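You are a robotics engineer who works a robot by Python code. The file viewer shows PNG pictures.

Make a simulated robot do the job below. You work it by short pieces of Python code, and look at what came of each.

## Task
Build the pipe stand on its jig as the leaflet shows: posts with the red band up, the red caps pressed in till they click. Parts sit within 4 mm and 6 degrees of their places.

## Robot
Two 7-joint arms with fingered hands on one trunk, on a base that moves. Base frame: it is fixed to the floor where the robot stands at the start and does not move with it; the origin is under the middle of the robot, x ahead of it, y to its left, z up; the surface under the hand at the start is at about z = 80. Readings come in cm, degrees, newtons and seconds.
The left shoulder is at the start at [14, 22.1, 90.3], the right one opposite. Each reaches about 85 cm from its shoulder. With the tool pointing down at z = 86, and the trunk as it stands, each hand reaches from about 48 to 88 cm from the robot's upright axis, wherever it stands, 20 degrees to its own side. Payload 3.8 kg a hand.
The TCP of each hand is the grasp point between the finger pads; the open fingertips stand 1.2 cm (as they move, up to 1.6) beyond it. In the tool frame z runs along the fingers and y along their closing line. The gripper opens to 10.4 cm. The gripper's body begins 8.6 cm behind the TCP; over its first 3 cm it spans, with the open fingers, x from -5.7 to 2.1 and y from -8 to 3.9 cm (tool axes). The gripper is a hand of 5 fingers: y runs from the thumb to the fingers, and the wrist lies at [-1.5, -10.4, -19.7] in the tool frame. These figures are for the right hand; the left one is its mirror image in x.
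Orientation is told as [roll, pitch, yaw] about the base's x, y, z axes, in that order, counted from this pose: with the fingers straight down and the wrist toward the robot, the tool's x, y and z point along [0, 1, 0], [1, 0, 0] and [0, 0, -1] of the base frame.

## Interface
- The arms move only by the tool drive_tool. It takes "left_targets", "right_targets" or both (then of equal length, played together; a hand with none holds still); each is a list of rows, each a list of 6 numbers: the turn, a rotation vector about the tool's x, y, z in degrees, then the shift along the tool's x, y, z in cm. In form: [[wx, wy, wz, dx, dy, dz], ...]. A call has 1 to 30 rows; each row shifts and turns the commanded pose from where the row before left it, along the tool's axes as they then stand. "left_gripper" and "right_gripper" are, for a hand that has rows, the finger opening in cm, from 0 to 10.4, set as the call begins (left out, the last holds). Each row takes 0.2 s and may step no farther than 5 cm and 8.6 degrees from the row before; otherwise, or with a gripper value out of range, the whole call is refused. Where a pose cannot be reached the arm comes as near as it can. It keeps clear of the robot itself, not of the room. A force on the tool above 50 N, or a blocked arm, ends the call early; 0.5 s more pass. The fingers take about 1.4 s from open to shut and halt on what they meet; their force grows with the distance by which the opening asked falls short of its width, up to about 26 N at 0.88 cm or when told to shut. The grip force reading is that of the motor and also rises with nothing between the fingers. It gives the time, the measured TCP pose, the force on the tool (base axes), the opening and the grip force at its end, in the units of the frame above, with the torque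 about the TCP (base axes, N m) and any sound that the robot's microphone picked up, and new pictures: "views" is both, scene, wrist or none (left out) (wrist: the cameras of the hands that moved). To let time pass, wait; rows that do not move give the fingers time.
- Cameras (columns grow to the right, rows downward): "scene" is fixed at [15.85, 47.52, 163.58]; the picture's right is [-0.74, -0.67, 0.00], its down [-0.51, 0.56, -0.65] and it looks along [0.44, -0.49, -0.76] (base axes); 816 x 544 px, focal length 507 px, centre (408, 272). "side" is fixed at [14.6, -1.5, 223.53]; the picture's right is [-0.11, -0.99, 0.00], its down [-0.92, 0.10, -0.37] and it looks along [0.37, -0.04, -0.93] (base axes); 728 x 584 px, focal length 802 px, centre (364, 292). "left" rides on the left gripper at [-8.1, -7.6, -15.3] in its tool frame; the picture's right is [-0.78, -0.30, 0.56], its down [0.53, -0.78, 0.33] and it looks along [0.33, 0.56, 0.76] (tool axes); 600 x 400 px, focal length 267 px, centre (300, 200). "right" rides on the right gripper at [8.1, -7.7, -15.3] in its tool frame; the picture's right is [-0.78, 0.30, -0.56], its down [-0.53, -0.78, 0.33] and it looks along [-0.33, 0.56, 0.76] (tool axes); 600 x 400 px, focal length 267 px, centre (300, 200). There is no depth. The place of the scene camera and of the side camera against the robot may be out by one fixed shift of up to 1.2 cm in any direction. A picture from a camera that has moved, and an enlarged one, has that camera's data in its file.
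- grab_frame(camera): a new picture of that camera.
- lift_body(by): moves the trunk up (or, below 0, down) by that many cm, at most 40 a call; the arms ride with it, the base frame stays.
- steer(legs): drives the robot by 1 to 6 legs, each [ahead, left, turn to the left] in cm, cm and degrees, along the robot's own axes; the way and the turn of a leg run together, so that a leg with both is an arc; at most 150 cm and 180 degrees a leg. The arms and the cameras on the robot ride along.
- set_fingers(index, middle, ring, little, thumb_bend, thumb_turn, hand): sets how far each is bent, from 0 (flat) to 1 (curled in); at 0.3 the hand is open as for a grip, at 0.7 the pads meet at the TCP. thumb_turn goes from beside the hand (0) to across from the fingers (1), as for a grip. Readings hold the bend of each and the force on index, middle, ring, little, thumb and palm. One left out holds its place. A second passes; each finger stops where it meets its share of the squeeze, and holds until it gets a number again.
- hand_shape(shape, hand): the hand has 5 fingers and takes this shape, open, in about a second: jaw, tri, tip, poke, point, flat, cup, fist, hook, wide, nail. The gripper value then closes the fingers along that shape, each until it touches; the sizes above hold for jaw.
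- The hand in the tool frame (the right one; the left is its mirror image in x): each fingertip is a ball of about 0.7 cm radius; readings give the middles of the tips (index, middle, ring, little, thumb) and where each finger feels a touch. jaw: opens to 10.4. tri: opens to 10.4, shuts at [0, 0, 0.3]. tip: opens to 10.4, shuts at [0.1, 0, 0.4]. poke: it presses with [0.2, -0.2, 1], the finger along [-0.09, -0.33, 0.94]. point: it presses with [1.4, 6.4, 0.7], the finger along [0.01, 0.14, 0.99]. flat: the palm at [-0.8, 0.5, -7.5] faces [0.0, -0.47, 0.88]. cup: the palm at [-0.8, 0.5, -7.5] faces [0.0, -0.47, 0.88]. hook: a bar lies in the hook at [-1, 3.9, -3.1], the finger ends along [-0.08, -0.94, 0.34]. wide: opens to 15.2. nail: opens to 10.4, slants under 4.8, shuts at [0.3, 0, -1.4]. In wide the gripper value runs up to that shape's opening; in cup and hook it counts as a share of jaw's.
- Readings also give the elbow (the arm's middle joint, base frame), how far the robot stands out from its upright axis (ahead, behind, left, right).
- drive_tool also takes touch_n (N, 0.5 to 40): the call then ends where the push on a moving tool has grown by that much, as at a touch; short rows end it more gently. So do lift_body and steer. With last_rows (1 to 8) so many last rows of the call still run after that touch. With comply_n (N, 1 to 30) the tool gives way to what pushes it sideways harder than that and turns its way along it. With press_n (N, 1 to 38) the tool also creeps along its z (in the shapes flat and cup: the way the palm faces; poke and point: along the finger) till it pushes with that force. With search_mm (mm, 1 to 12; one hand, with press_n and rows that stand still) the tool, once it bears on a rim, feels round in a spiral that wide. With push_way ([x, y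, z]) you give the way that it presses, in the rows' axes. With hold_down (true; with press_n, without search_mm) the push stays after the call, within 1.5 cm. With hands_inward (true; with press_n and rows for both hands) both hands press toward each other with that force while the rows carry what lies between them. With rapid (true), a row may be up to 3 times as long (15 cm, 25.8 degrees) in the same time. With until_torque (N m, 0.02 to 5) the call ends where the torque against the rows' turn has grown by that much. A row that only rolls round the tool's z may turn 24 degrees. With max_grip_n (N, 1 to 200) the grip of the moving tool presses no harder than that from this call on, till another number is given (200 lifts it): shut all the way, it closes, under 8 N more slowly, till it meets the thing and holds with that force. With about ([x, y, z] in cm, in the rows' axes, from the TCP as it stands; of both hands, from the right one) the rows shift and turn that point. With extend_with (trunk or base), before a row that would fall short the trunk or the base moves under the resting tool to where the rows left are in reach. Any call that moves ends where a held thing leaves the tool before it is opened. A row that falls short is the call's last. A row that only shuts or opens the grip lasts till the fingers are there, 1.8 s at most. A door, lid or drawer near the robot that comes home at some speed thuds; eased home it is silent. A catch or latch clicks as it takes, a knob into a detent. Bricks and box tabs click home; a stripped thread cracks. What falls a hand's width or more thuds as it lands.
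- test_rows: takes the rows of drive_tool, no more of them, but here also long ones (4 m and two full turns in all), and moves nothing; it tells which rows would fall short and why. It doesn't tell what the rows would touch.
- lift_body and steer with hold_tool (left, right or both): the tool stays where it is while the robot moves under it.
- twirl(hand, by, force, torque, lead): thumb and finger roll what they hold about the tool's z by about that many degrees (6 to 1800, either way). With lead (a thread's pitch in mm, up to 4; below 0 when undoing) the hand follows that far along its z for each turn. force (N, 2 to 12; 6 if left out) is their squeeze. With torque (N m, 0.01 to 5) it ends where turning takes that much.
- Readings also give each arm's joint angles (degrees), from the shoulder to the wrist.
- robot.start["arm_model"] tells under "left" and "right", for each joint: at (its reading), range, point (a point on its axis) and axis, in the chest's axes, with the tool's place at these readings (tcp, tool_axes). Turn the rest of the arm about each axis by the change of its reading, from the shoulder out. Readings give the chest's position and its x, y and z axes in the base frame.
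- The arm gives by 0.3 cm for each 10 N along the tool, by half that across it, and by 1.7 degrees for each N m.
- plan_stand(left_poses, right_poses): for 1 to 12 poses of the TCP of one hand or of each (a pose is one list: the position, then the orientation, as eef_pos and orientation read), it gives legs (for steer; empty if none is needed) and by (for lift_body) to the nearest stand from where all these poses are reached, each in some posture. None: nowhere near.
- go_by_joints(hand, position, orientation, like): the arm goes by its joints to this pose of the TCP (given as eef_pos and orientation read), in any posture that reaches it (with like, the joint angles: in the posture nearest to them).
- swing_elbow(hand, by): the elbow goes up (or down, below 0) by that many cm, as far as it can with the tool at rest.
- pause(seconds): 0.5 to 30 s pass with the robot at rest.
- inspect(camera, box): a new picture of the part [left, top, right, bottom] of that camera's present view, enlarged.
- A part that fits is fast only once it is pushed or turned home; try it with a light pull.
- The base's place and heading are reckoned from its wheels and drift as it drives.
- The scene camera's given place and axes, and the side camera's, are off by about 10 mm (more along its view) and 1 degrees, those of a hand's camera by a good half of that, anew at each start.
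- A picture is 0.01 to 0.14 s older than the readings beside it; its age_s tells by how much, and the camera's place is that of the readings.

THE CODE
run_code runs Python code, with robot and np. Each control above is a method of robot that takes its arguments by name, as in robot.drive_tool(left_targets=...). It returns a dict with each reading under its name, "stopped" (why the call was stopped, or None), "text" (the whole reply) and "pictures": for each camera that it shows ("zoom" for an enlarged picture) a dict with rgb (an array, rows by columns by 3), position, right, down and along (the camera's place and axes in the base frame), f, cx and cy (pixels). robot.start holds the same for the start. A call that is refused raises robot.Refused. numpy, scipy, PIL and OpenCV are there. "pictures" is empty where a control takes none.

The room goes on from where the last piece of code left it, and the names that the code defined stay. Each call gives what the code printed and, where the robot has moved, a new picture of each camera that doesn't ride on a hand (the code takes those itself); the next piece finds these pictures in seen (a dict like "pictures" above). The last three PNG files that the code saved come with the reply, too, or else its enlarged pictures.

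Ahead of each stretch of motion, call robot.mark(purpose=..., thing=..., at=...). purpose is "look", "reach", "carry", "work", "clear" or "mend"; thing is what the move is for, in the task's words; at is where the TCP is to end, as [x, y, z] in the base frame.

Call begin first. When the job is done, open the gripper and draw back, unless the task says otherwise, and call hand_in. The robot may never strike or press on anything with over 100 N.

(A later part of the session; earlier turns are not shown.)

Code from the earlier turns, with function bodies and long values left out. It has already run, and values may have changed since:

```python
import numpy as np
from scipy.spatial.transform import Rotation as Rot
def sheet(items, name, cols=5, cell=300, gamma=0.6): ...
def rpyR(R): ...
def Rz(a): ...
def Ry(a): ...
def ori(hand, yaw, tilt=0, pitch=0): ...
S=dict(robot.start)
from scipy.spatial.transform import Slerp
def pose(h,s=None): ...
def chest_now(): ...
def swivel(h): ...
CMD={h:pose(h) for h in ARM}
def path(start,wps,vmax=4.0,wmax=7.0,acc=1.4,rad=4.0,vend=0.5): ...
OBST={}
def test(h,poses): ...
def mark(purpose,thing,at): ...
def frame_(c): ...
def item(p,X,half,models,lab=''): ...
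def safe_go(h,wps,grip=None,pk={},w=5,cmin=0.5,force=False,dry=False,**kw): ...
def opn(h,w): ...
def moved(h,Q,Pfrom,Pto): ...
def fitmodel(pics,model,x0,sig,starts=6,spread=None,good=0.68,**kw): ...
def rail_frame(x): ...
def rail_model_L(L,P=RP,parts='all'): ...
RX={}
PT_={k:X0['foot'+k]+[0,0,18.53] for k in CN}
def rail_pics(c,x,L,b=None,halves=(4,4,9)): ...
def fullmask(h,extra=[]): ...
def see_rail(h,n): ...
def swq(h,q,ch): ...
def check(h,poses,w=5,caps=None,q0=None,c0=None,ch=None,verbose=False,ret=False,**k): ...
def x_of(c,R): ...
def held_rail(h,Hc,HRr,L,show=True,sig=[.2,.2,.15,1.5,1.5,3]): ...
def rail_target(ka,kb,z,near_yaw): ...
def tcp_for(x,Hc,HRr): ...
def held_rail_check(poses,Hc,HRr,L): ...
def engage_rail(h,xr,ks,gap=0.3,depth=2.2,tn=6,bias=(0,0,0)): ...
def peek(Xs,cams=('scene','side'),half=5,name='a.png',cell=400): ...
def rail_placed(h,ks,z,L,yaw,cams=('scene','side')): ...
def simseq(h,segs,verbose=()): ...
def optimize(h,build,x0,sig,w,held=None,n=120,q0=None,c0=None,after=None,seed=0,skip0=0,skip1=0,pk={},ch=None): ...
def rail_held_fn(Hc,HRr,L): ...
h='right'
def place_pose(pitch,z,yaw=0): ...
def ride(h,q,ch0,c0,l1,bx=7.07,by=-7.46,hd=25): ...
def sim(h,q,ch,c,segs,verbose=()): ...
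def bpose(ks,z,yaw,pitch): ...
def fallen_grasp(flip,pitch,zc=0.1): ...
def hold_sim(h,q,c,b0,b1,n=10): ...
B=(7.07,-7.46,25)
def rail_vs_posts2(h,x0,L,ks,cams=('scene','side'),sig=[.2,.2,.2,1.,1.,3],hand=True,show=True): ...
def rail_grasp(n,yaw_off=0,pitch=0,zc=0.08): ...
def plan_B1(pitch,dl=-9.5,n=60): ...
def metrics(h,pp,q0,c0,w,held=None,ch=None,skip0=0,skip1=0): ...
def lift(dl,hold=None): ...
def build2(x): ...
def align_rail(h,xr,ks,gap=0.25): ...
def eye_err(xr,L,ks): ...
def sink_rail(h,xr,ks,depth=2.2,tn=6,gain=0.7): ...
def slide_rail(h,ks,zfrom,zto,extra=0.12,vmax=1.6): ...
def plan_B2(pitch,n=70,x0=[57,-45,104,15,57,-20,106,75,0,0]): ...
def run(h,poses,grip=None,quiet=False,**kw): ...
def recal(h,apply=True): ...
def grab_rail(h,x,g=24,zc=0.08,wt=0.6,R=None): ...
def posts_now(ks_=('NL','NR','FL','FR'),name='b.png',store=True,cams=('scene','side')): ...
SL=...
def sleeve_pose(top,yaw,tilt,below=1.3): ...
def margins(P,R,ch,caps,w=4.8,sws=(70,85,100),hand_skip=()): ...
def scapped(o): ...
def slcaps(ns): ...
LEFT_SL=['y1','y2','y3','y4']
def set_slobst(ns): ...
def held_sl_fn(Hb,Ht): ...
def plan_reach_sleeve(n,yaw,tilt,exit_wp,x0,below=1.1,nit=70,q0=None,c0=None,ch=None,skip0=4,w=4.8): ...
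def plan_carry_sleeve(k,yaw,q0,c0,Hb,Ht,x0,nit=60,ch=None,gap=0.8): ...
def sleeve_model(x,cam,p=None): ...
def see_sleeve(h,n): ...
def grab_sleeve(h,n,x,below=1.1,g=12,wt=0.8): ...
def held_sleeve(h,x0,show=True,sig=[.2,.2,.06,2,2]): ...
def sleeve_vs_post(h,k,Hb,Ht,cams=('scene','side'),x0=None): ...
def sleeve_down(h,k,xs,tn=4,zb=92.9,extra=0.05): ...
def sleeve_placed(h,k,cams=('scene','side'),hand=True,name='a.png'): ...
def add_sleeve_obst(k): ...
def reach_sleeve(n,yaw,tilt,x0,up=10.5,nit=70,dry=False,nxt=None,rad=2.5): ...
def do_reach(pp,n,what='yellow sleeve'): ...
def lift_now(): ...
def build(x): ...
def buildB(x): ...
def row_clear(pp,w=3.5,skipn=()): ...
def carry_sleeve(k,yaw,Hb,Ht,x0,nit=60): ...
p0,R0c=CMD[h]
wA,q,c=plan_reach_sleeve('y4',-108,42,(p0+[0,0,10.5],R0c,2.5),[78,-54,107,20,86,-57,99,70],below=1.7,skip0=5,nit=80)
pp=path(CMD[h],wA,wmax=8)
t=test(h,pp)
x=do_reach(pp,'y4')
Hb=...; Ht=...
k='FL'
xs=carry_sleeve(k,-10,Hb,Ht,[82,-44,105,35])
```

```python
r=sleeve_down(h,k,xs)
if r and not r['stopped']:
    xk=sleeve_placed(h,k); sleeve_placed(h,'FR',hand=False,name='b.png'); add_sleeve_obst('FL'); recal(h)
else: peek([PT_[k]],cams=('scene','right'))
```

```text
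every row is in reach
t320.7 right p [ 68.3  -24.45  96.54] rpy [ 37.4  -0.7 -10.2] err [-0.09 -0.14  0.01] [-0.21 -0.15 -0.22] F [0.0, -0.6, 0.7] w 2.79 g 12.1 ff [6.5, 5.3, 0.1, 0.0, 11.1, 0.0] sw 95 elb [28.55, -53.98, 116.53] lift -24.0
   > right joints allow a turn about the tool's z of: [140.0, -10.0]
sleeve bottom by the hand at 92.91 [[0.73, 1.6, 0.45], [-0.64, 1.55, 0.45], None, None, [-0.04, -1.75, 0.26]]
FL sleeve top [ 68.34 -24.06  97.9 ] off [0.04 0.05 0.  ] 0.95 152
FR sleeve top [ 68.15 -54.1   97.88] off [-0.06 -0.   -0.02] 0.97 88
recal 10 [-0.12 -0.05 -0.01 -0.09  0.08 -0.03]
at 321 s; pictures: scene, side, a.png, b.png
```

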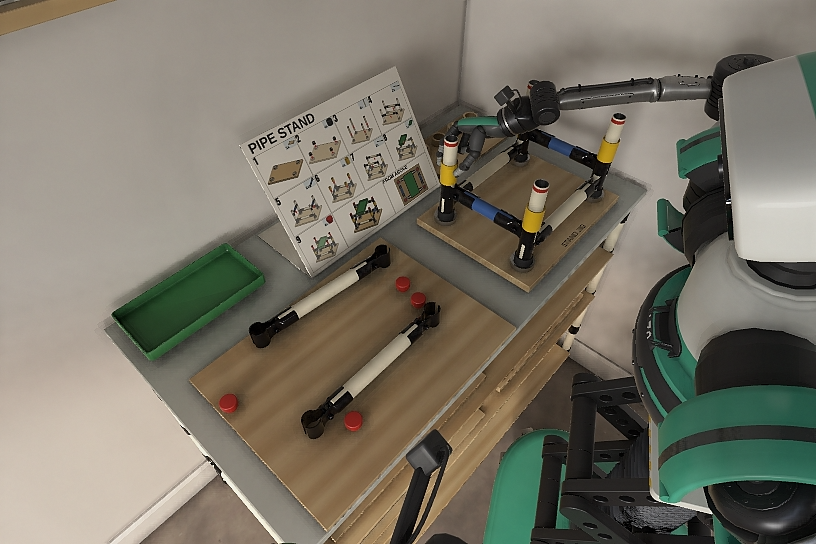

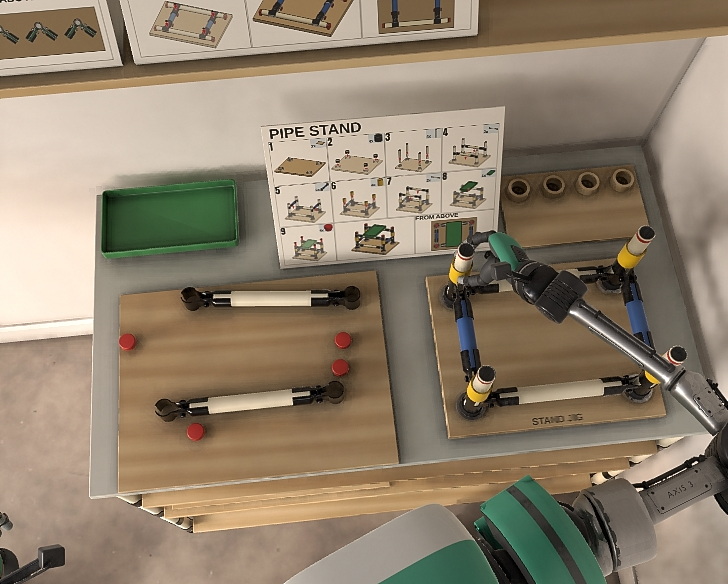

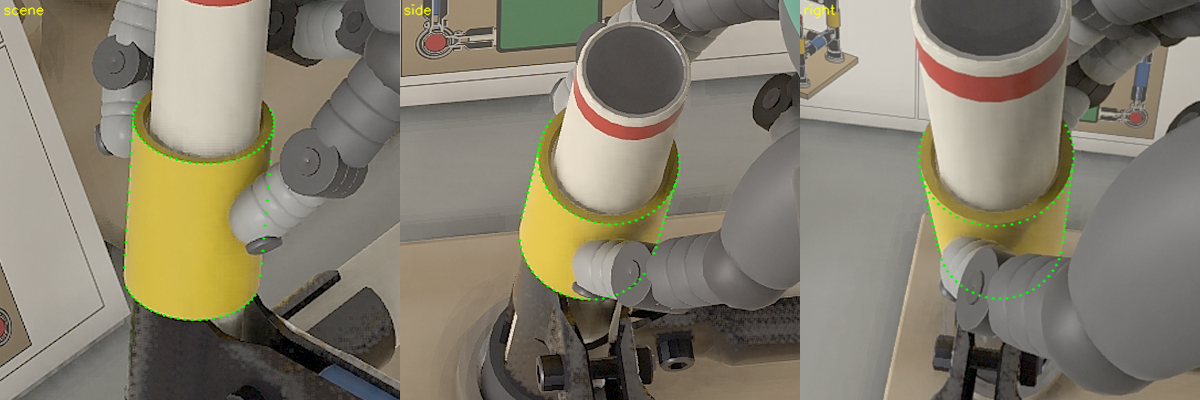

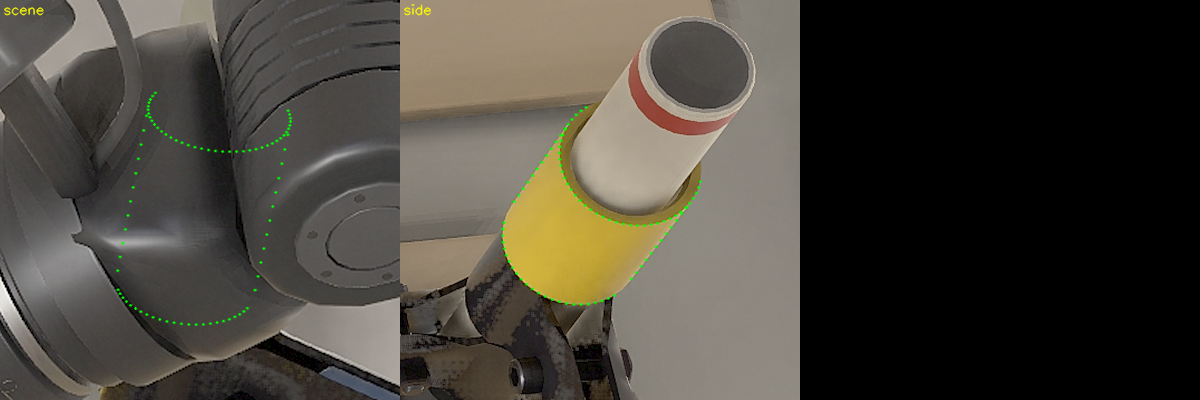

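```python
p0,R0c=CMD[h]; L0=lift_now(); print(L0)
def plan_R(n,pitch,ks,q0,c0,ch,x0,nit=50):
    P,R=c0; Hc=R.T@(RX[n][:3]-P); HRr=R.T@rail_frame(RX[n])
    P2,R2=tcp_for(rail_target(ks[0],ks[1],106.2,90),Hc,HRr); return plan_rail_carry(Hc,HRr,P2,R2,q0,c0,ch,x0,nit)
def plan_rail_carry(Hc,HRr,P2,R2,q0,c0,ch,x0,nit=50):
    P,R=c0; sl=Slerp([0,1],Rot.from_matrix(np.array([R,R2])))
    def build(x): return [(P+[0,0,5],R,3),(np.array(x[0:3]),Rz(x[7])@Ry(x[8])@sl([np.clip(x[3]/100,0,1)]).as_matrix()[0],8),(P2+[x[4],x[5],2.3+abs(x[6])],R2,3),(P2,R2)]
    return optimize(h,build,list(x0)+[0,5,0.3,0,0],[2,3,1.5,15,1,2,0.7,4,4],3,held=lambda pr: rail_held_fn(Hc,HRr,30)(pr)-0.3,q0=q0,c0=c0,ch=ch,after=[(P2-[0,0,6.3],R2)],skip1=3,n=nit,pk=dict(vmax=3.2,wmax=6,acc=0.9))
P,R=rail_grasp('R1',0,3); hov=P+[0,0,4.5]
M=np.array([69,-9,102.]); RM=ori('right',-7,12,2)
def build(x): return [(p0+[0,0,10.5],R0c,2.5),(np.array(x[:3]),ori('right',x[3],x[4],x[5]),5),(M,RM)]
wA,qa=optimize(h,build,[68.5,-16,107,-9,25,0],[1.5,2,1,4,4,4],4.4,n=40,skip0=5)
for L1 in (28,30):
    qb,chb=hold_sim(h,qa,(M,RM),B+(L0,),B+(L1,)); print(L1,qb.round(),swq(h,qb,chb))
    q,c=sim(h,qb,chb,(M,RM),[('B',[(hov+[-0.5,-3,4],R,4),(hov,R)],4),('in',[(P,R)],4)])
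    plan_R('R1',3,('FL','FR'),q,c,chb,[69,-5,108,50],nit=25)
```

```text
22.0
from 3.2 [4.3, 7.6, 24.0, 99.0] to 3.2 [3.8, 7.6, 24.0, 99.0] None len 32/32 [ 69.  -15.  105.6  -9.   25.   -0.5] q [ 97.  67. -82. 114.  56. -79.  84.] sw 86
28 [ 89.  66. -88. 111.  50. -71.  88.] 89.59474827736952
   B 9 hand (6.6, 'leaflet', 1, 'row8') arm (3.9, 'PNL', 27, 'row8') joint (34, 'j4', 'row0') end q [80, 16, -96, 60, 41, -70, 90] sw 91
   in 4 hand (4.4, 'leaflet', 1, 'row3') arm (2.8, 'PNL', 27, 'row3') joint (35, 'j2', 'row3') end q [76, 13, -97, 53, 39, -65, 91] sw 91
from 10.9 [3.8, 3.0, 28.0, 0.9] to 7.1 [5.0, 3.0, 28.0, 1.9] [99.0, 8.2, 33.0, 99.0] len 66/65 [ 69.   -6.8 110.1  61.7  -0.5   5.5   0.9   0.   -0.1] q [ 97. 105. -89. 111.  69. -61.  35.] sw 87
30 [ 87.  65. -90. 109.  48. -69.  89.] 90.59192663617672
   B 9 hand (6.6, 'leaflet', 1, 'row8') arm (5.4, 'PNL', 27, 'row7') joint (36, 'j4', 'row0') end q [77, 14, -97, 55, 41, -67, 89] sw 91
   in 4 hand (4.4, 'leaflet', 1, 'row3') arm (4.7, 'PNL', 27, 'row2') joint (32, 'j2', 'row3') end q [73, 10, -98, 46, 39, -61, 90] sw 91
from 10.4 [3.8, 4.8, 29.0, 0.9] to 6.6 [4.6, 4.8, 28.0, 2.1] [99.0, 8.2, 34.0, 99.0] len 66/65 [ 69.   -6.1 110.   73.7  -0.5   3.4   0.3   0.    0. ] q [ 94. 105. -91. 110.  67. -57.  37.] sw 89
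at 321 s; pictures: none, as the robot has not moved
```

```python
pp=path(CMD[h],wA); t=test(h,pp); print(len(pp),t); print(np.c_[np.array([np.r_[p,rpyR(R_)] for p,R_ in pp]),row_clear(pp,4.8)].round(1))
if 'every row' in t:
    mark('clear','yellow sleeve',CMD[h][0]); opn(h,4.8)
    mark('reach','upper white rail',hov); r=run(h,pp)
    if not r['stopped']:
        r=lift(8,hold='right')
        if not r['stopped'] and swivel(h)>82:
            r=safe_go(h,[(hov+[-0.5,-3,4],R,4),(hov,R)],3.9,w=4)
            if r and not r['stopped']: x=see_rail(h,'R1')
```

```text
9 every row is in reach
[[ 68.3 -24.4  97.8  37.5  -0.5 -10.    0.3   8.7]
 [ 68.3 -24.4 100.5  37.5  -0.5 -10.    0.6   8.7]
 [ 68.3 -24.4 104.3  37.5  -0.5 -10.    1.    8.8]
 [ 68.5 -22.  106.7  34.3  -0.2  -9.7   2.4   9.5]
 [ 68.8 -18.1 106.1  29.1   0.1  -9.3   2.6   9.2]
 [ 69.  -14.3 105.   23.1  -0.1  -8.7   3.8   7.6]
 [ 69.  -11.5 103.5  17.5  -1.   -7.9   5.6   7.6]
 [ 69.   -9.8 102.5  13.8  -1.7  -7.3   7.1   8.2]
 [ 69.   -9.  102.   12.   -2.   -7.    7.8   8.7]]
t322.4 right p [ 68.23 -24.41  96.4 ] rpy [ 37.4  -0.6 -10.2] err [-0.04 -0.05 -0.12] [-0.1  -0.13 -0.18] F [-0.2, 0.1, -0.2] w 4.79 g 0.0 ff [0.0, 0.0, 0.1, 0.0, 0.1, 0.0] sw 95 elb [28.55, -53.98, 116.53] lift -24.0
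   > right joints allow a turn about the tool's z of: [140.0, -10.0]
t324.7 right p [ 68.87  -9.14 101.96] rpy [11.8 -2.  -6.9] err [-0.13 -0.14 -0.04] [-0.2   0.02  0.09] F [0.1, 0.3, -0.3] w 4.79 g 0.0 ff [0.0, 0.0, 0.0, 0.0, 0.1, 0.1] sw 88 elb [44.02, -43.1, 117.27] lift -24.0
   > right joints allow a turn about the tool's z of: [130.0, -220.0]
left moved [ 0.05 -0.12  7.78] err vs. plain ride [ 0.02 -0.11 -0.12]
t326.6 right p [ 69.01  -9.13 101.85] rpy [11.9 -1.9 -7. ] err [ 0.01 -0.13 -0.15] [-0.09  0.11 -0.  ] F [0.1, -0.2, 0.3] w 4.79 g 0.0 ff [0.1, 0.0, 0.0, 0.1, 0.1, 0.1] sw 92 elb [42.9, -42.99, 123.83] lift -32.0
9 hand (6.5, 'leaflet', 1, 'row8') arm (5.7, 'PNL', 27, 'row8') joint (36, 'j4', 'row0') end q [78, 13, -99, 54, 43, -66, 90] sw 94 
   every row is in reach
t328.9 right p [71.4   9.77 87.3 ] rpy [-0.1 -3.1 -5.9] err [-0.17 -0.07 -0.09] [-0.11 -0.09 -0.11] F [-0.3, -0.6, 0.1] w 3.86 g 0.0 ff [0.0, 0.0, 0.0, 0.1, 0.0, 0.0] sw 94 elb [46.04, -18.27, 117.0] lift -32.0
   > right joints allow a turn about the tool's z of: [30.0, -60.0]
[71.6   9.73 82.81 84.04  0.    0.04] [ 0.   -0.11 -0.   -0.16 -0.    0.02] {'inl': 0.77, 'n': 149, 'sd': array([0.01, 0.01, 0.02, 0.06, 0.05, 0.1 ])}
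at 329 s; pictures: scene, side, a.png
```

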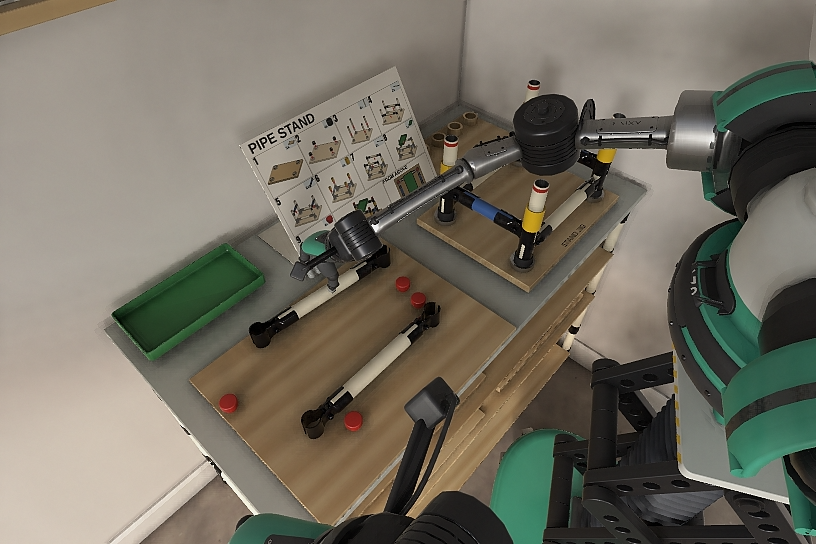

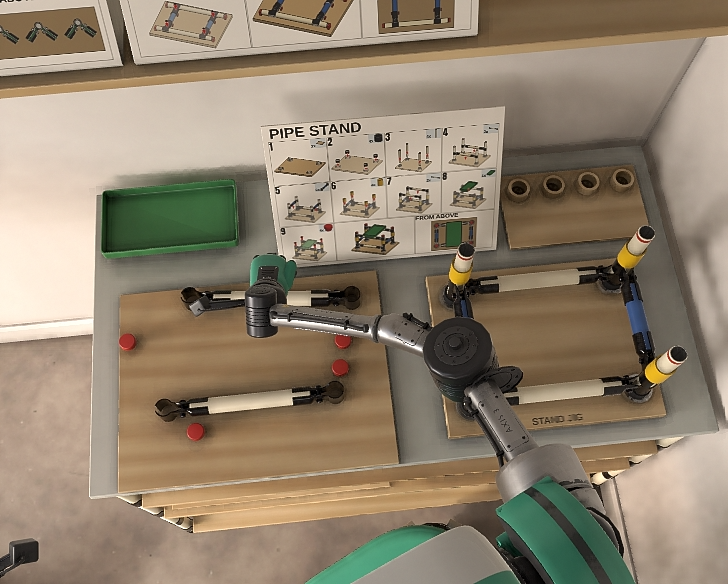

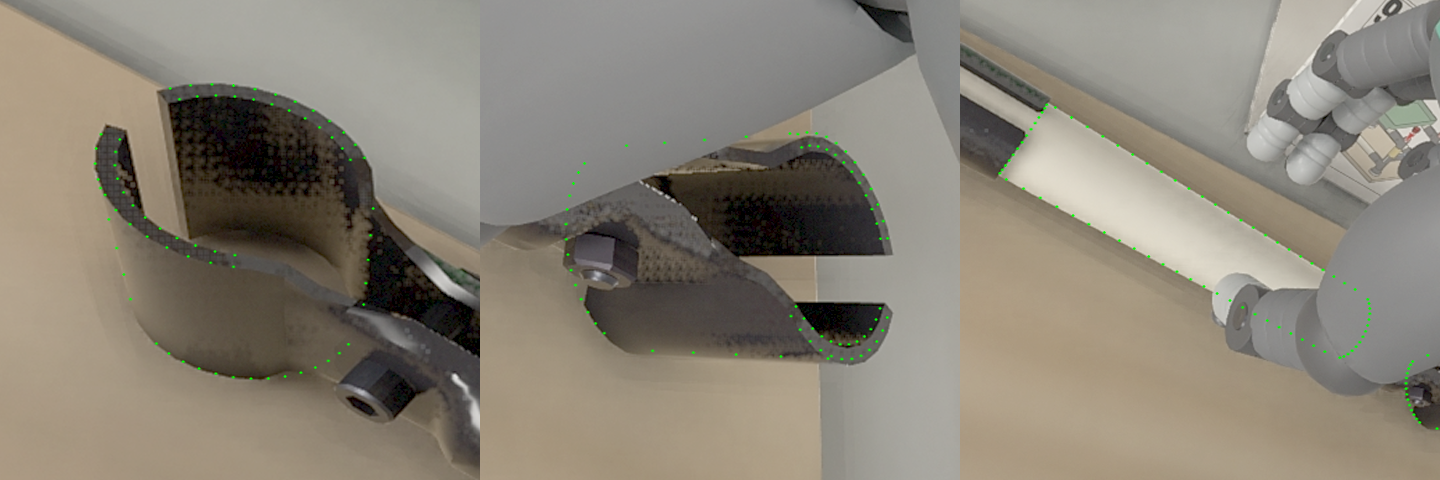

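```python
Hc,HRr=grab_rail(h,x,zc=0.1,wt=0.7); print(Hc)
Hc,HRr=held_rail(h,Hc,HRr,30); print(Hc)
def carry_rail(ks,Hc,HRr,x0):
    P2,R2=tcp_for(rail_target(ks[0],ks[1],106.2,90),Hc,HRr); pk=dict(vmax=3.2,wmax=6,acc=0.9)
    w2,q2=plan_rail_carry(Hc,HRr,P2,R2,np.array(S[h+'_joint angles']),CMD[h],None,x0,60)
    pp=path(CMD[h],w2,**pk); hc=held_rail_check(pp[:-3],Hc,HRr,30); t=test(h,pp); rc=row_clear(pp,3); print(len(pp),check(h,pp,w=3),hc,t,rc.min(0))
    if hc[0]<1.5 or 'every row' not in t or rc.min()<2.2: print('NOT RUN'); return None
    mark('carry','upper white rail',P2); r=run(h,pp+[pp[-1]]*2); print(S['right_touch'],S['right_width'])
    if r['stopped']: return None
    p,Rm=pose(h); return rail_vs_posts2(h,x_of(p+Rm@Hc,Rm@HRr),30,ks,sig=[.3,.3,.2,1.5,1.5,3])
ks=('FL','FR')
if -0.2<Hc[2]<0.3: xr=carry_rail(ks,Hc,HRr,[69,-6,110,70])
```

```text
-0.16183292702773144 hand (4.4, 'leaflet', 1, 'row2') arm (4.8, 'PNL', 27, 'row2') joint (32, 'j2', 'row2') end q [74, 10, -100, 47, 41, -61, 91] sw 94
t329.8 right p [71.59  9.58 82.94] rpy [-0.2 -2.9 -5.9] err [-0.09 -0.21 -0.03] [-0.19  0.12  0.05] F [-0.4, -0.1, -0.3] w 3.86 g 0.1 ff [0.1, 0.1, 0.0, 0.0, 0.0, 0.0] sw 93 elb [44.48, -16.85, 114.66] lift -32.0
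   > right joints allow a turn about the tool's z of: [20.0, -50.0]
t332.4 right p [71.6   9.57 82.93] rpy [ 0.  -3.1 -5.9] err [-0.08 -0.22 -0.04] [-0.01 -0.1   0.06] F [-0.3, 0.2, -0.1] w 1.81 g 23.8 ff [13.5, 9.8, 0.1, 0.1, 24.3, 0.1] sw 93 elb [44.48, -16.85, 114.66] lift -32.0
   > right joints allow a turn about the tool's z of: [20.0, -50.0]
[[0.91, 1.57, 0.43], [-0.84, 1.52, 0.38], [-2.54, -0.5, -6.45], [-3.71, -0.53, -6.95], [-0.02, -2.02, 0.35]] [[0.9, 1.21, 0.37], [-0.91, 1.17, 0.24], None, None, [-0.02, -1.42, 0.23]]
[ 0.16 -0.02  0.12]
held [71.57  9.86 82.92 84.33  0.18  0.21] [-0.03  0.12  0.11  0.29  0.18  0.18] {'inl': 0.74, 'n': 150, 'sd': array([0.06, 0.01, 0.08, 0.22, 0.32, 0.36])}
[ 0.28 -0.06  0.01]
from 6.7 [4.5, 4.7, 29.0, 1.8] to 6.6 [4.4, 4.7, 29.0, 2.0] [99.0, 8.0, 34.0, 99.0] len 66/66 [ 69.   -4.9 109.   78.3   0.    5.5   0.9  -1.7  -0.1] q [ 97. 105. -92. 110.  67. -58.  37.] sw 88
23 hand (4.4, 'PFL', 4, 'row15') arm (4.7, 'PNL', 27, 'row0') joint (28, 'j4', 'row16') end q [97, 105, -92, 110, 67, -58, 37] sw 88 (2.3, 'PFL', 10) every row is in reach [4.4  4.72]
t337.7 right p [ 68.43 -39.46 106.08] rpy [-0.3 -3.3 -0.4] err [ 0.13 -0.11 -0.14] [-0.12  0.01 -0.04] F [1.4, 0.4, -4.5] w 1.77 g 23.4 ff [13.1, 9.7, 0.0, 0.1, 22.8, 0.0] sw 89 elb [26.85, -54.48, 124.54] lift -32.0
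   > right joints allow a turn about the tool's z of: [160.0, -180.0]
[[0.7, 1.19, 0.35], [-0.99, 1.16, 0.26], None, None, [-0.04, -1.43, 0.18]] 1.77
rail [ 68.33 -39.49 106.03  89.65  -2.14  -0.35   0.     0.11   0.02   0.02   0.06  -0.02   0.02] 0.73
  eye bottom - top of FL [ 0.13 -0.55  0.04] top [ 68.3  -24.02 103.43]
  eye bottom - top of FR [ 0.06 -0.53  1.14] top [ 68.18 -54.03 103.45]
at 338 s; pictures: scene, side, a.png
```

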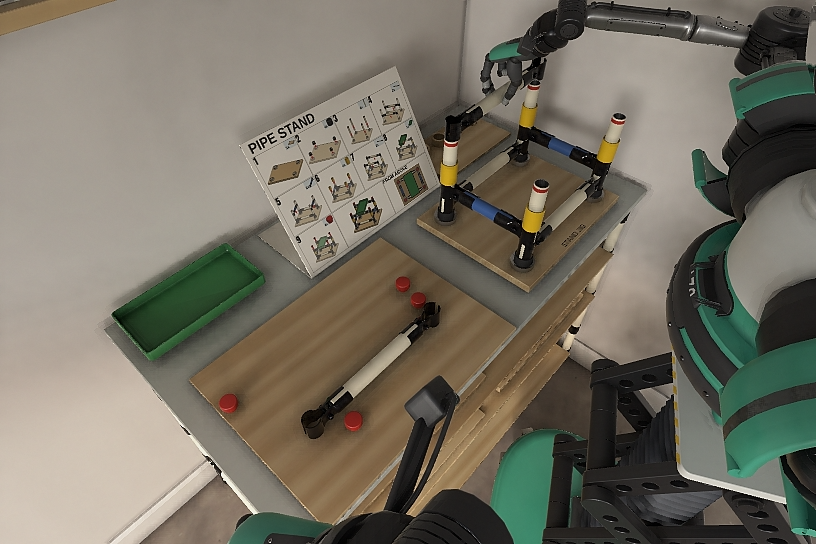

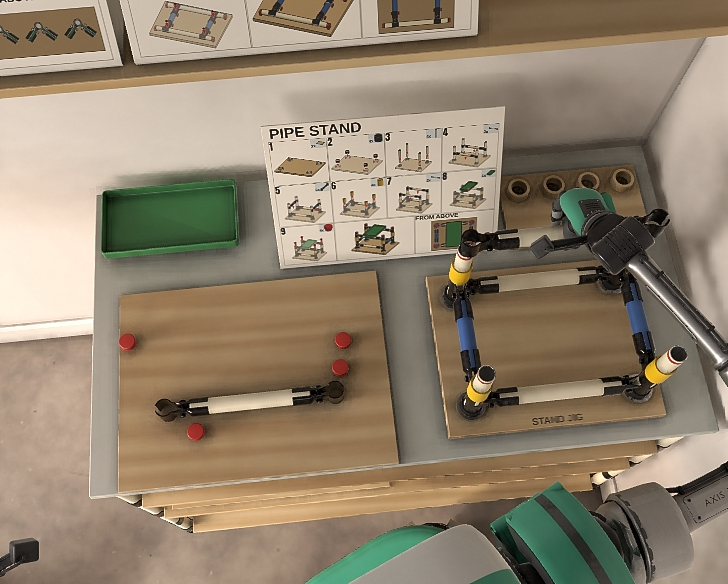

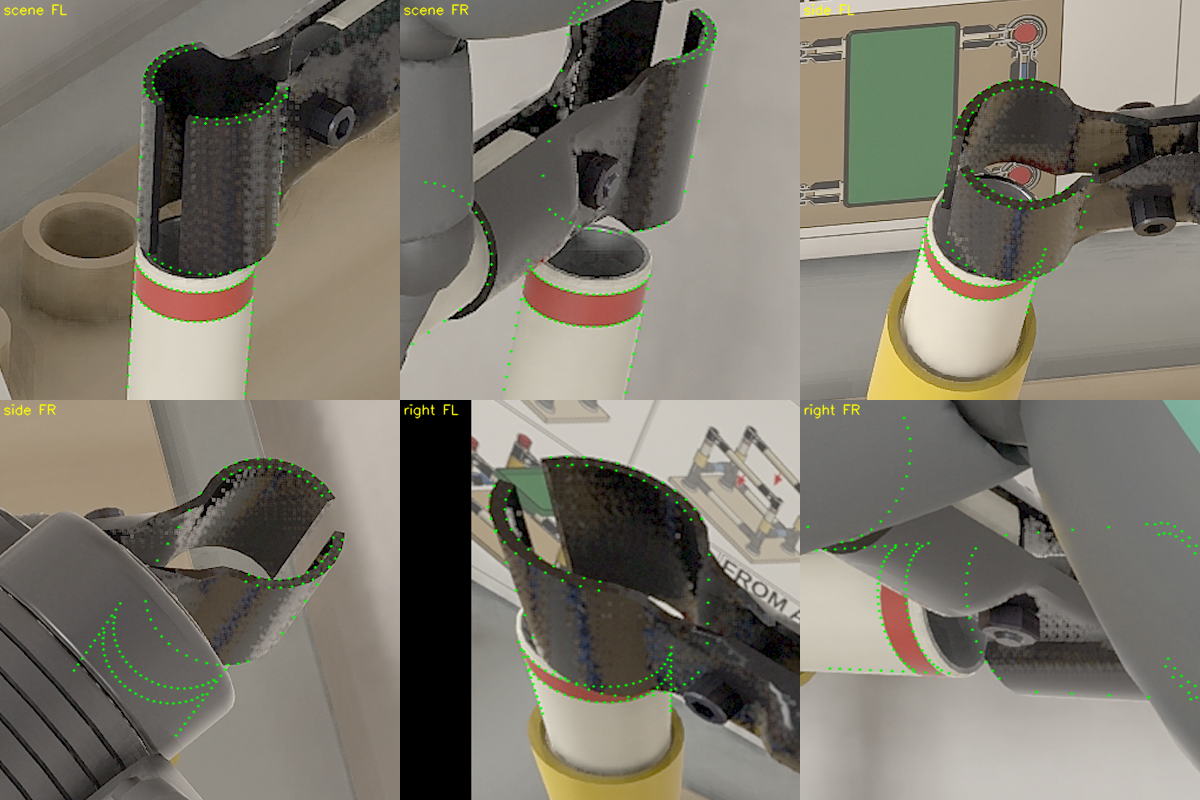

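```python
def align_rail(h,xr,ks,gap=0.25):
    xt=rail_target(ks[0],ks[1],103.43+2+gap,xr[3]); Q=rail_frame(xt)@rail_frame(xr).T
    p1,R1=moved(h,Q,xr[:3],xt[:3]); p0,R0_=CMD[h]; sl=Slerp([0,1],Rot.from_matrix(np.array([R0_,R1])))
    pp=[(p0+(p1-p0)*g,sl([f]).as_matrix()[0]) for f,g in((0.3,0.08),(0.65,0.4),(0.9,0.8),(1,1))]
    mark('carry','rail',p1); return run(h,pp),xt
def finish_rail(xr,ks,L=30,gap=0.35):
    r,xt=align_rail(h,xr,ks,gap); xr=rail_vs_posts2(h,xt,L,ks,sig=[.2,.2,.2,1.2,1.2,3]); E=eye_err(xr,L,ks)
    if np.abs(E[:,0]).max()<0.25 and abs(E[:,1].mean())<0.2 and E[:,2].min()>0.05:
        r,dep=sink_rail(h,xr,ks,gain=0.9); peek([PT_[k] for k in ks],half=4.5,name='b.png')
    return xr
xr=finish_rail(xr,ks)
```

```text
t338.7 right p [ 68.27 -39.   105.89] rpy [ 1.7 -3.1 -0.5] err [ 0.05 -0.11 -0.08] [-0.26 -0.13 -0.16] F [0.6, 0.3, -4.6] w 1.77 g 23.7 ff [13.1, 9.7, 0.0, 0.0, 23.1, 0.1] sw 89 elb [26.85, -54.48, 124.54] lift -32.0
   > right joints allow a turn about the tool's z of: [160.0, -170.0]
rail [ 68.28 -38.9  105.83  89.56  -0.59  -0.27   0.07   0.13   0.03  -0.03   0.29  -0.01   0.04] 0.73
  eye bottom - top of FL [ 0.14 -0.19  0.25] top [ 68.27 -23.73 103.43]
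  eye bottom - top of FR [0.   0.06 0.53] top [ 68.18 -53.98 103.45]
t341.0 right p [ 68.22 -38.86 103.36] rpy [ 2.4 -2.7 -0.2] err [ 0.06 -0.01 -0.01] [-0.09  0.02 -0.06] F [0.0, -0.5, -4.9] w 1.77 g 24.1 ff [14.9, 9.5, 0.1, 0.0, 24.1, 0.0] sw 92 elb [26.77, -54.77, 124.2] lift -32.0
   > right joints allow a turn about the tool's z of: [150.0, -180.0]
eyes on the posts by 2.13 [0.03, -0.05, -0.14]
at 341 s; pictures: scene, side, a.png, b.png
```

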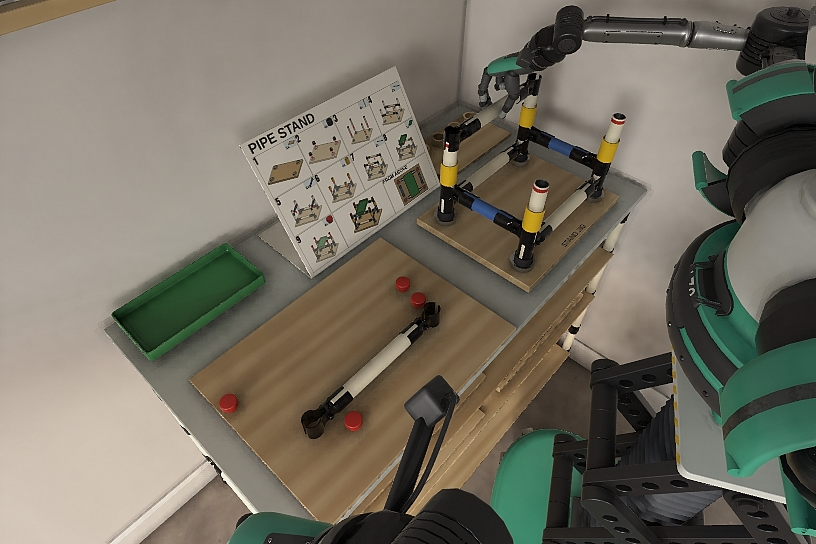

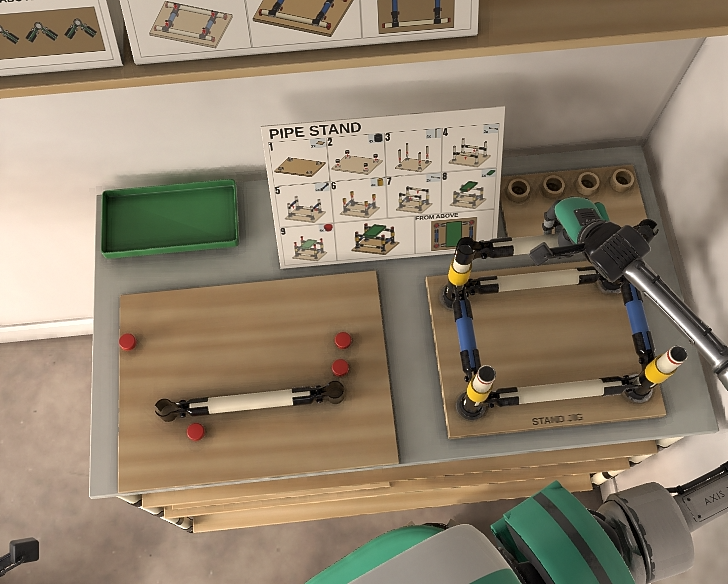

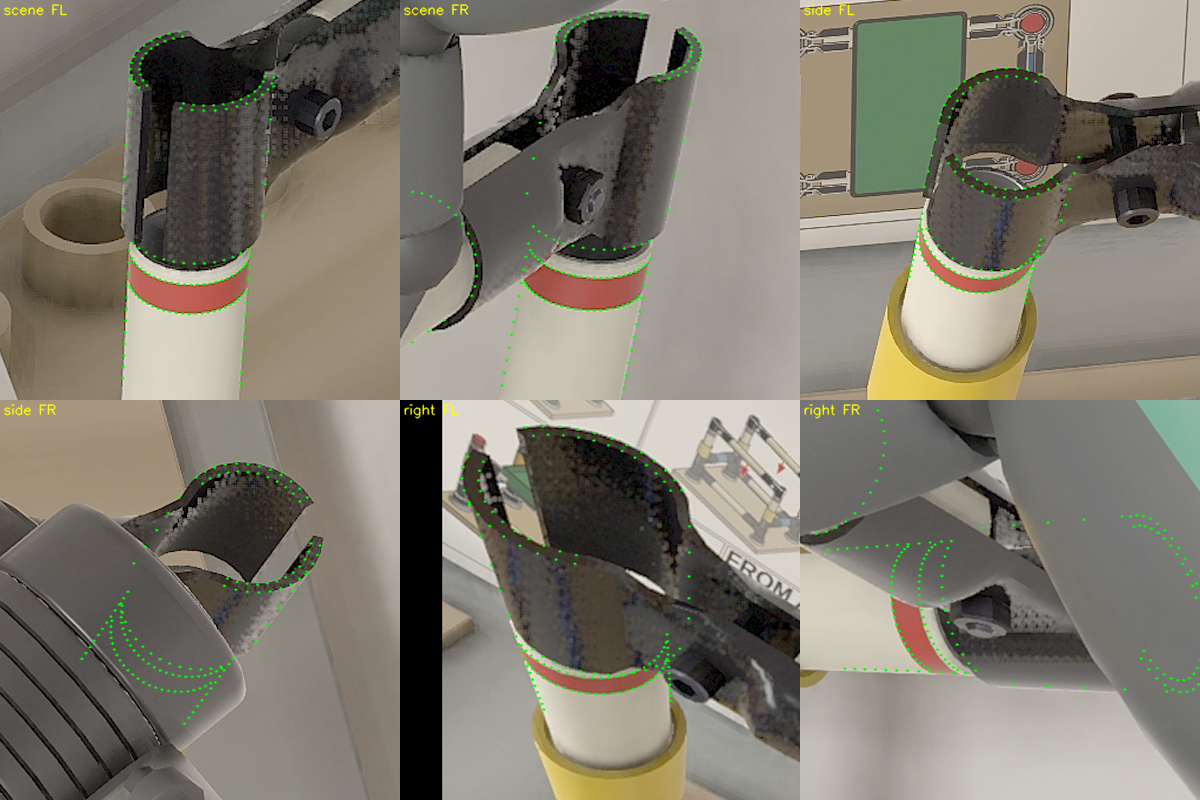

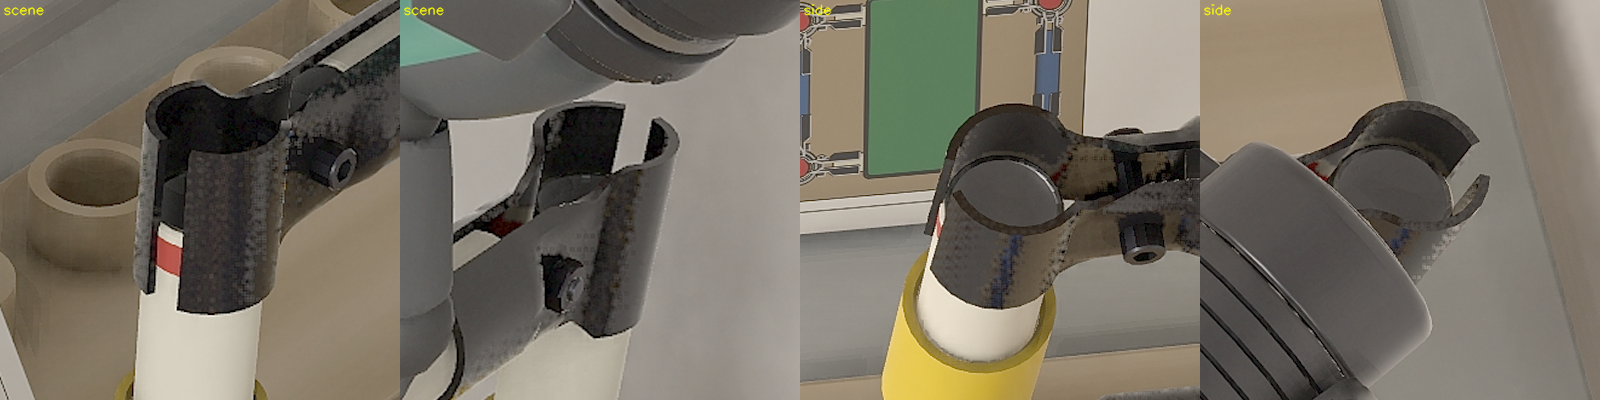

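```python
def seat_upper(ks,dxy,zfrom=103.25):
    p,R=CMD[h]; d=np.r_[dxy,99.9-zfrom-0.1]
    pp=[(p+d*np.array([g,g,f]),R) for f,g in((0.1,0.25),(0.3,0.55),(0.55,0.85),(0.78,1),(0.93,1),(1,1),(1,1))]
    mark('carry','upper white rail',p+d); r=run(h,pp); print(S['right_touch'],S['right_ft_torque']); return r
r=seat_upper(ks,(0.03,-0.22)); xp=rail_placed(h,ks,99.9,30,90); posts_now()
```

```text
t342.9 right p [ 68.16 -39.22  99.84] rpy [ 2.4 -2.7 -0.1] err [-0.03 -0.15 -0.08] [-0.09  0.02  0.04] F [-0.4, -0.1, -5.7] w 1.25 g 24.5 ff [13.6, 2.7, 0.0, 0.0, 16.9, 0.1] sw 95 elb [26.89, -54.66, 124.18] lift -32.0
   > right joints allow a turn about the tool's z of: [150.0, -180.0]
[[0.85, 1.46, -1.43], [-1.03, 0.86, -0.72], None, None, [-0.04, -1.0, -1.11]] [-0.01, 0.01, -0.07]
placed [ 68.47 -39.08  99.79  89.82  -0.06  -0.62] off [ 0.18  0.09 -0.11 -0.01 -0.06 -0.62] 0.34
NL [ 47.25 -23.95 103.41] off foot [-0.05  0.01 18.52] 0.73 316
NR [ 47.22 -53.96 103.44] off foot [ 0.03  0.05 18.55] 0.67 275
FL [ 68.4  -24.2  103.45] off foot [ 0.05 -0.05 18.55] 0.43 316
FR [ 68.48 -54.23 103.46] off foot [ 0.25 -0.03 18.58] 0.62 40
at 343 s; pictures: scene, side, a.png, b.png
```

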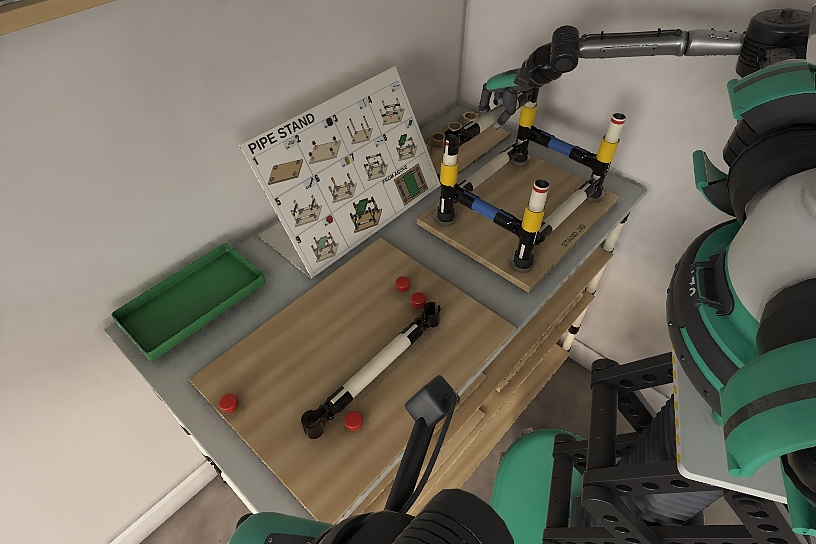

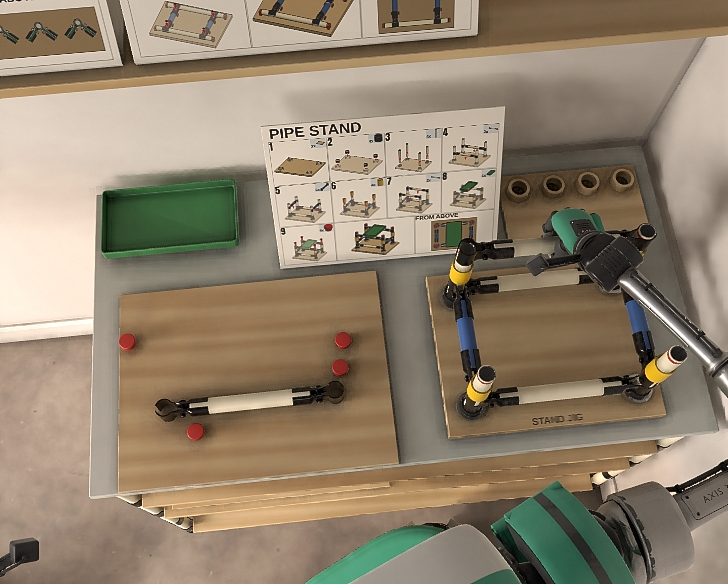

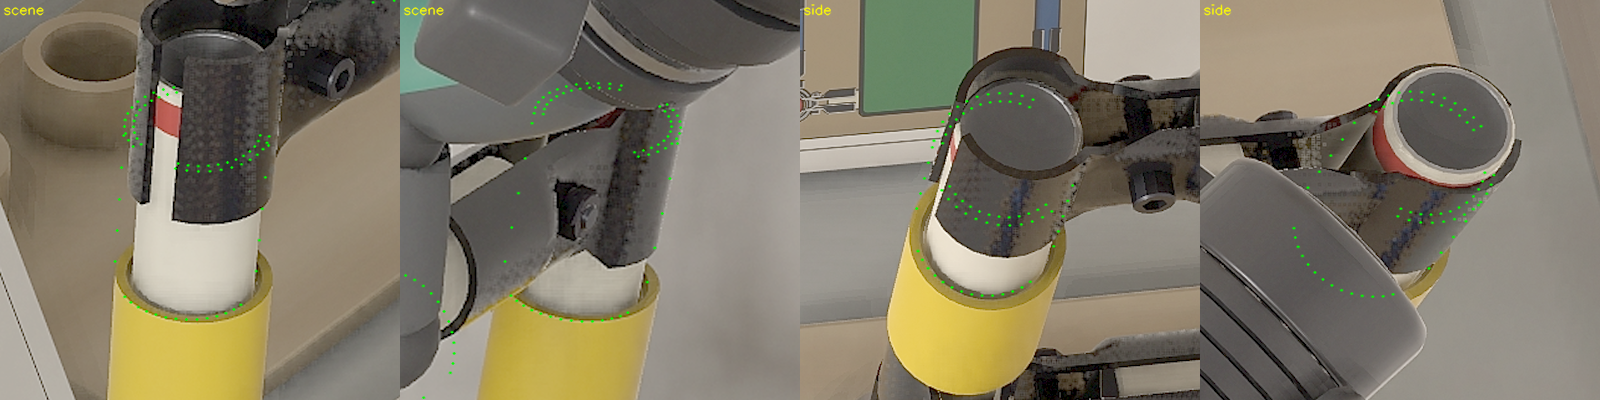

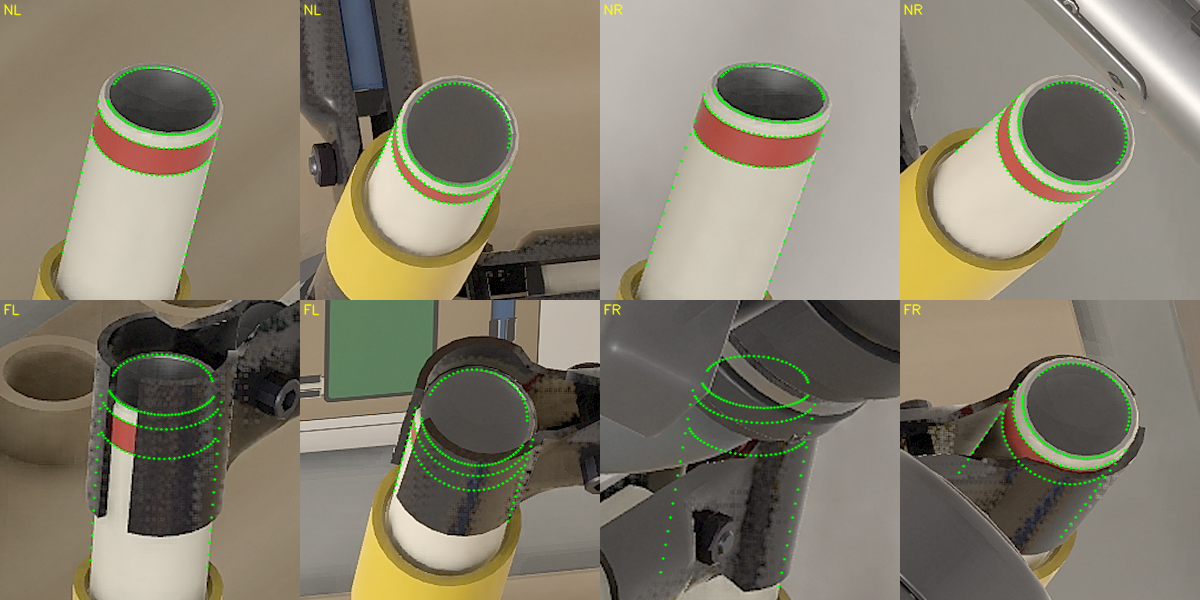

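```python
x0=np.array([68.42,-39.15,101.9,89.9,2.4,0]); ps=rail_pics('scene',x0,30,halves=(4.5,4.5,None))+rail_pics('side',x0,30,halves=(4.5,4.5,None))+rail_pics(h,x0,30,frame_(h),halves=(4.5,None,9))
xm,inf=fitmodel(ps,rail_model_L(30),x0,[.15,.15,.3,.4,.8,1.5],mask=fullmask(h),starts=5,good=0.7,searches=(0.6,0.4,0.2,0.1,0.06)); print(xm,inf['inl'])
sheet([item(q,q['at'],q['half'],[(rail_model_L(30),xm)],q['cam']) for q in ps],'a.png',cols=3,cell=380,gamma=0.5)
```

```text
[ 68.41 -39.21 101.68  90.17   2.53   0.99] 0.63
at 343 s; pictures: a.png
```

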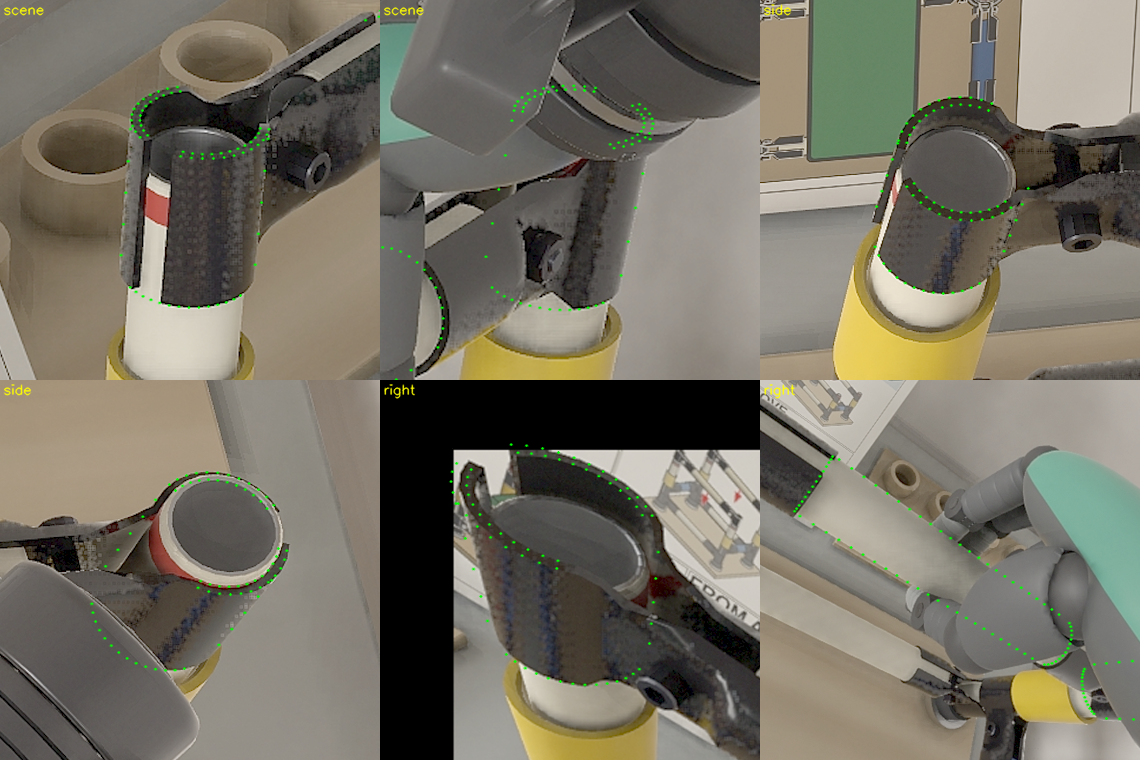

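```python
def set_down_rail(xm,xt,tn=8):
    Q=rail_frame(xt)@rail_frame(xm).T; p1,R1=moved(h,Q,xm[:3],xt[:3]-[0,0,0.08]); p0,R0_=CMD[h]; sl=Slerp([0,1],Rot.from_matrix(np.array([R0_,R1])))
    pp=[(p0+(p1-p0)*np.array([g,g,f]),sl([g]).as_matrix()[0]) for f,g in((0.12,0.3),(0.33,0.62),(0.58,0.9),(0.8,1),(0.95,1),(1,1))]
    mark('carry','upper white rail',p1); r=run(h,pp,touch_n=tn); print(S['right_touch'],S['right_ft_torque']); return r
r=set_down_rail(xm,np.array([68.28,-39.12,99.9,89.8,0,0])); xp=rail_placed(h,ks,99.9,30,90)
```

```text
t344.7 right p [ 68.23 -39.35  98.18] rpy [-0.3 -3.7 -0.7] err [ 0.14 -0.29  0.12] [-0.26  0.03 -0.32] F [0.6, -0.2, -2.5] w 0.92 g 24.0 ff [18.5, 1.1, 11.8, 0.1, 21.2, 0.0] sw 97 elb [27.62, -54.58, 124.17] lift -32.0
   > right joints allow a turn about the tool's z of: [150.0, -180.0]
[[1.23, 1.26, -1.57], [-0.87, 0.66, -0.73], [-2.82, 0.9, -3.18], None, [0.1, -1.14, -1.37]] [-0.41, 0.04, -0.25]
placed [ 68.19 -39.15 100.18  90.6    0.47  -0.57] off [-0.1   0.03  0.28  0.77  0.47 -0.57] 0.73
at 345 s; pictures: scene, side, a.png
```

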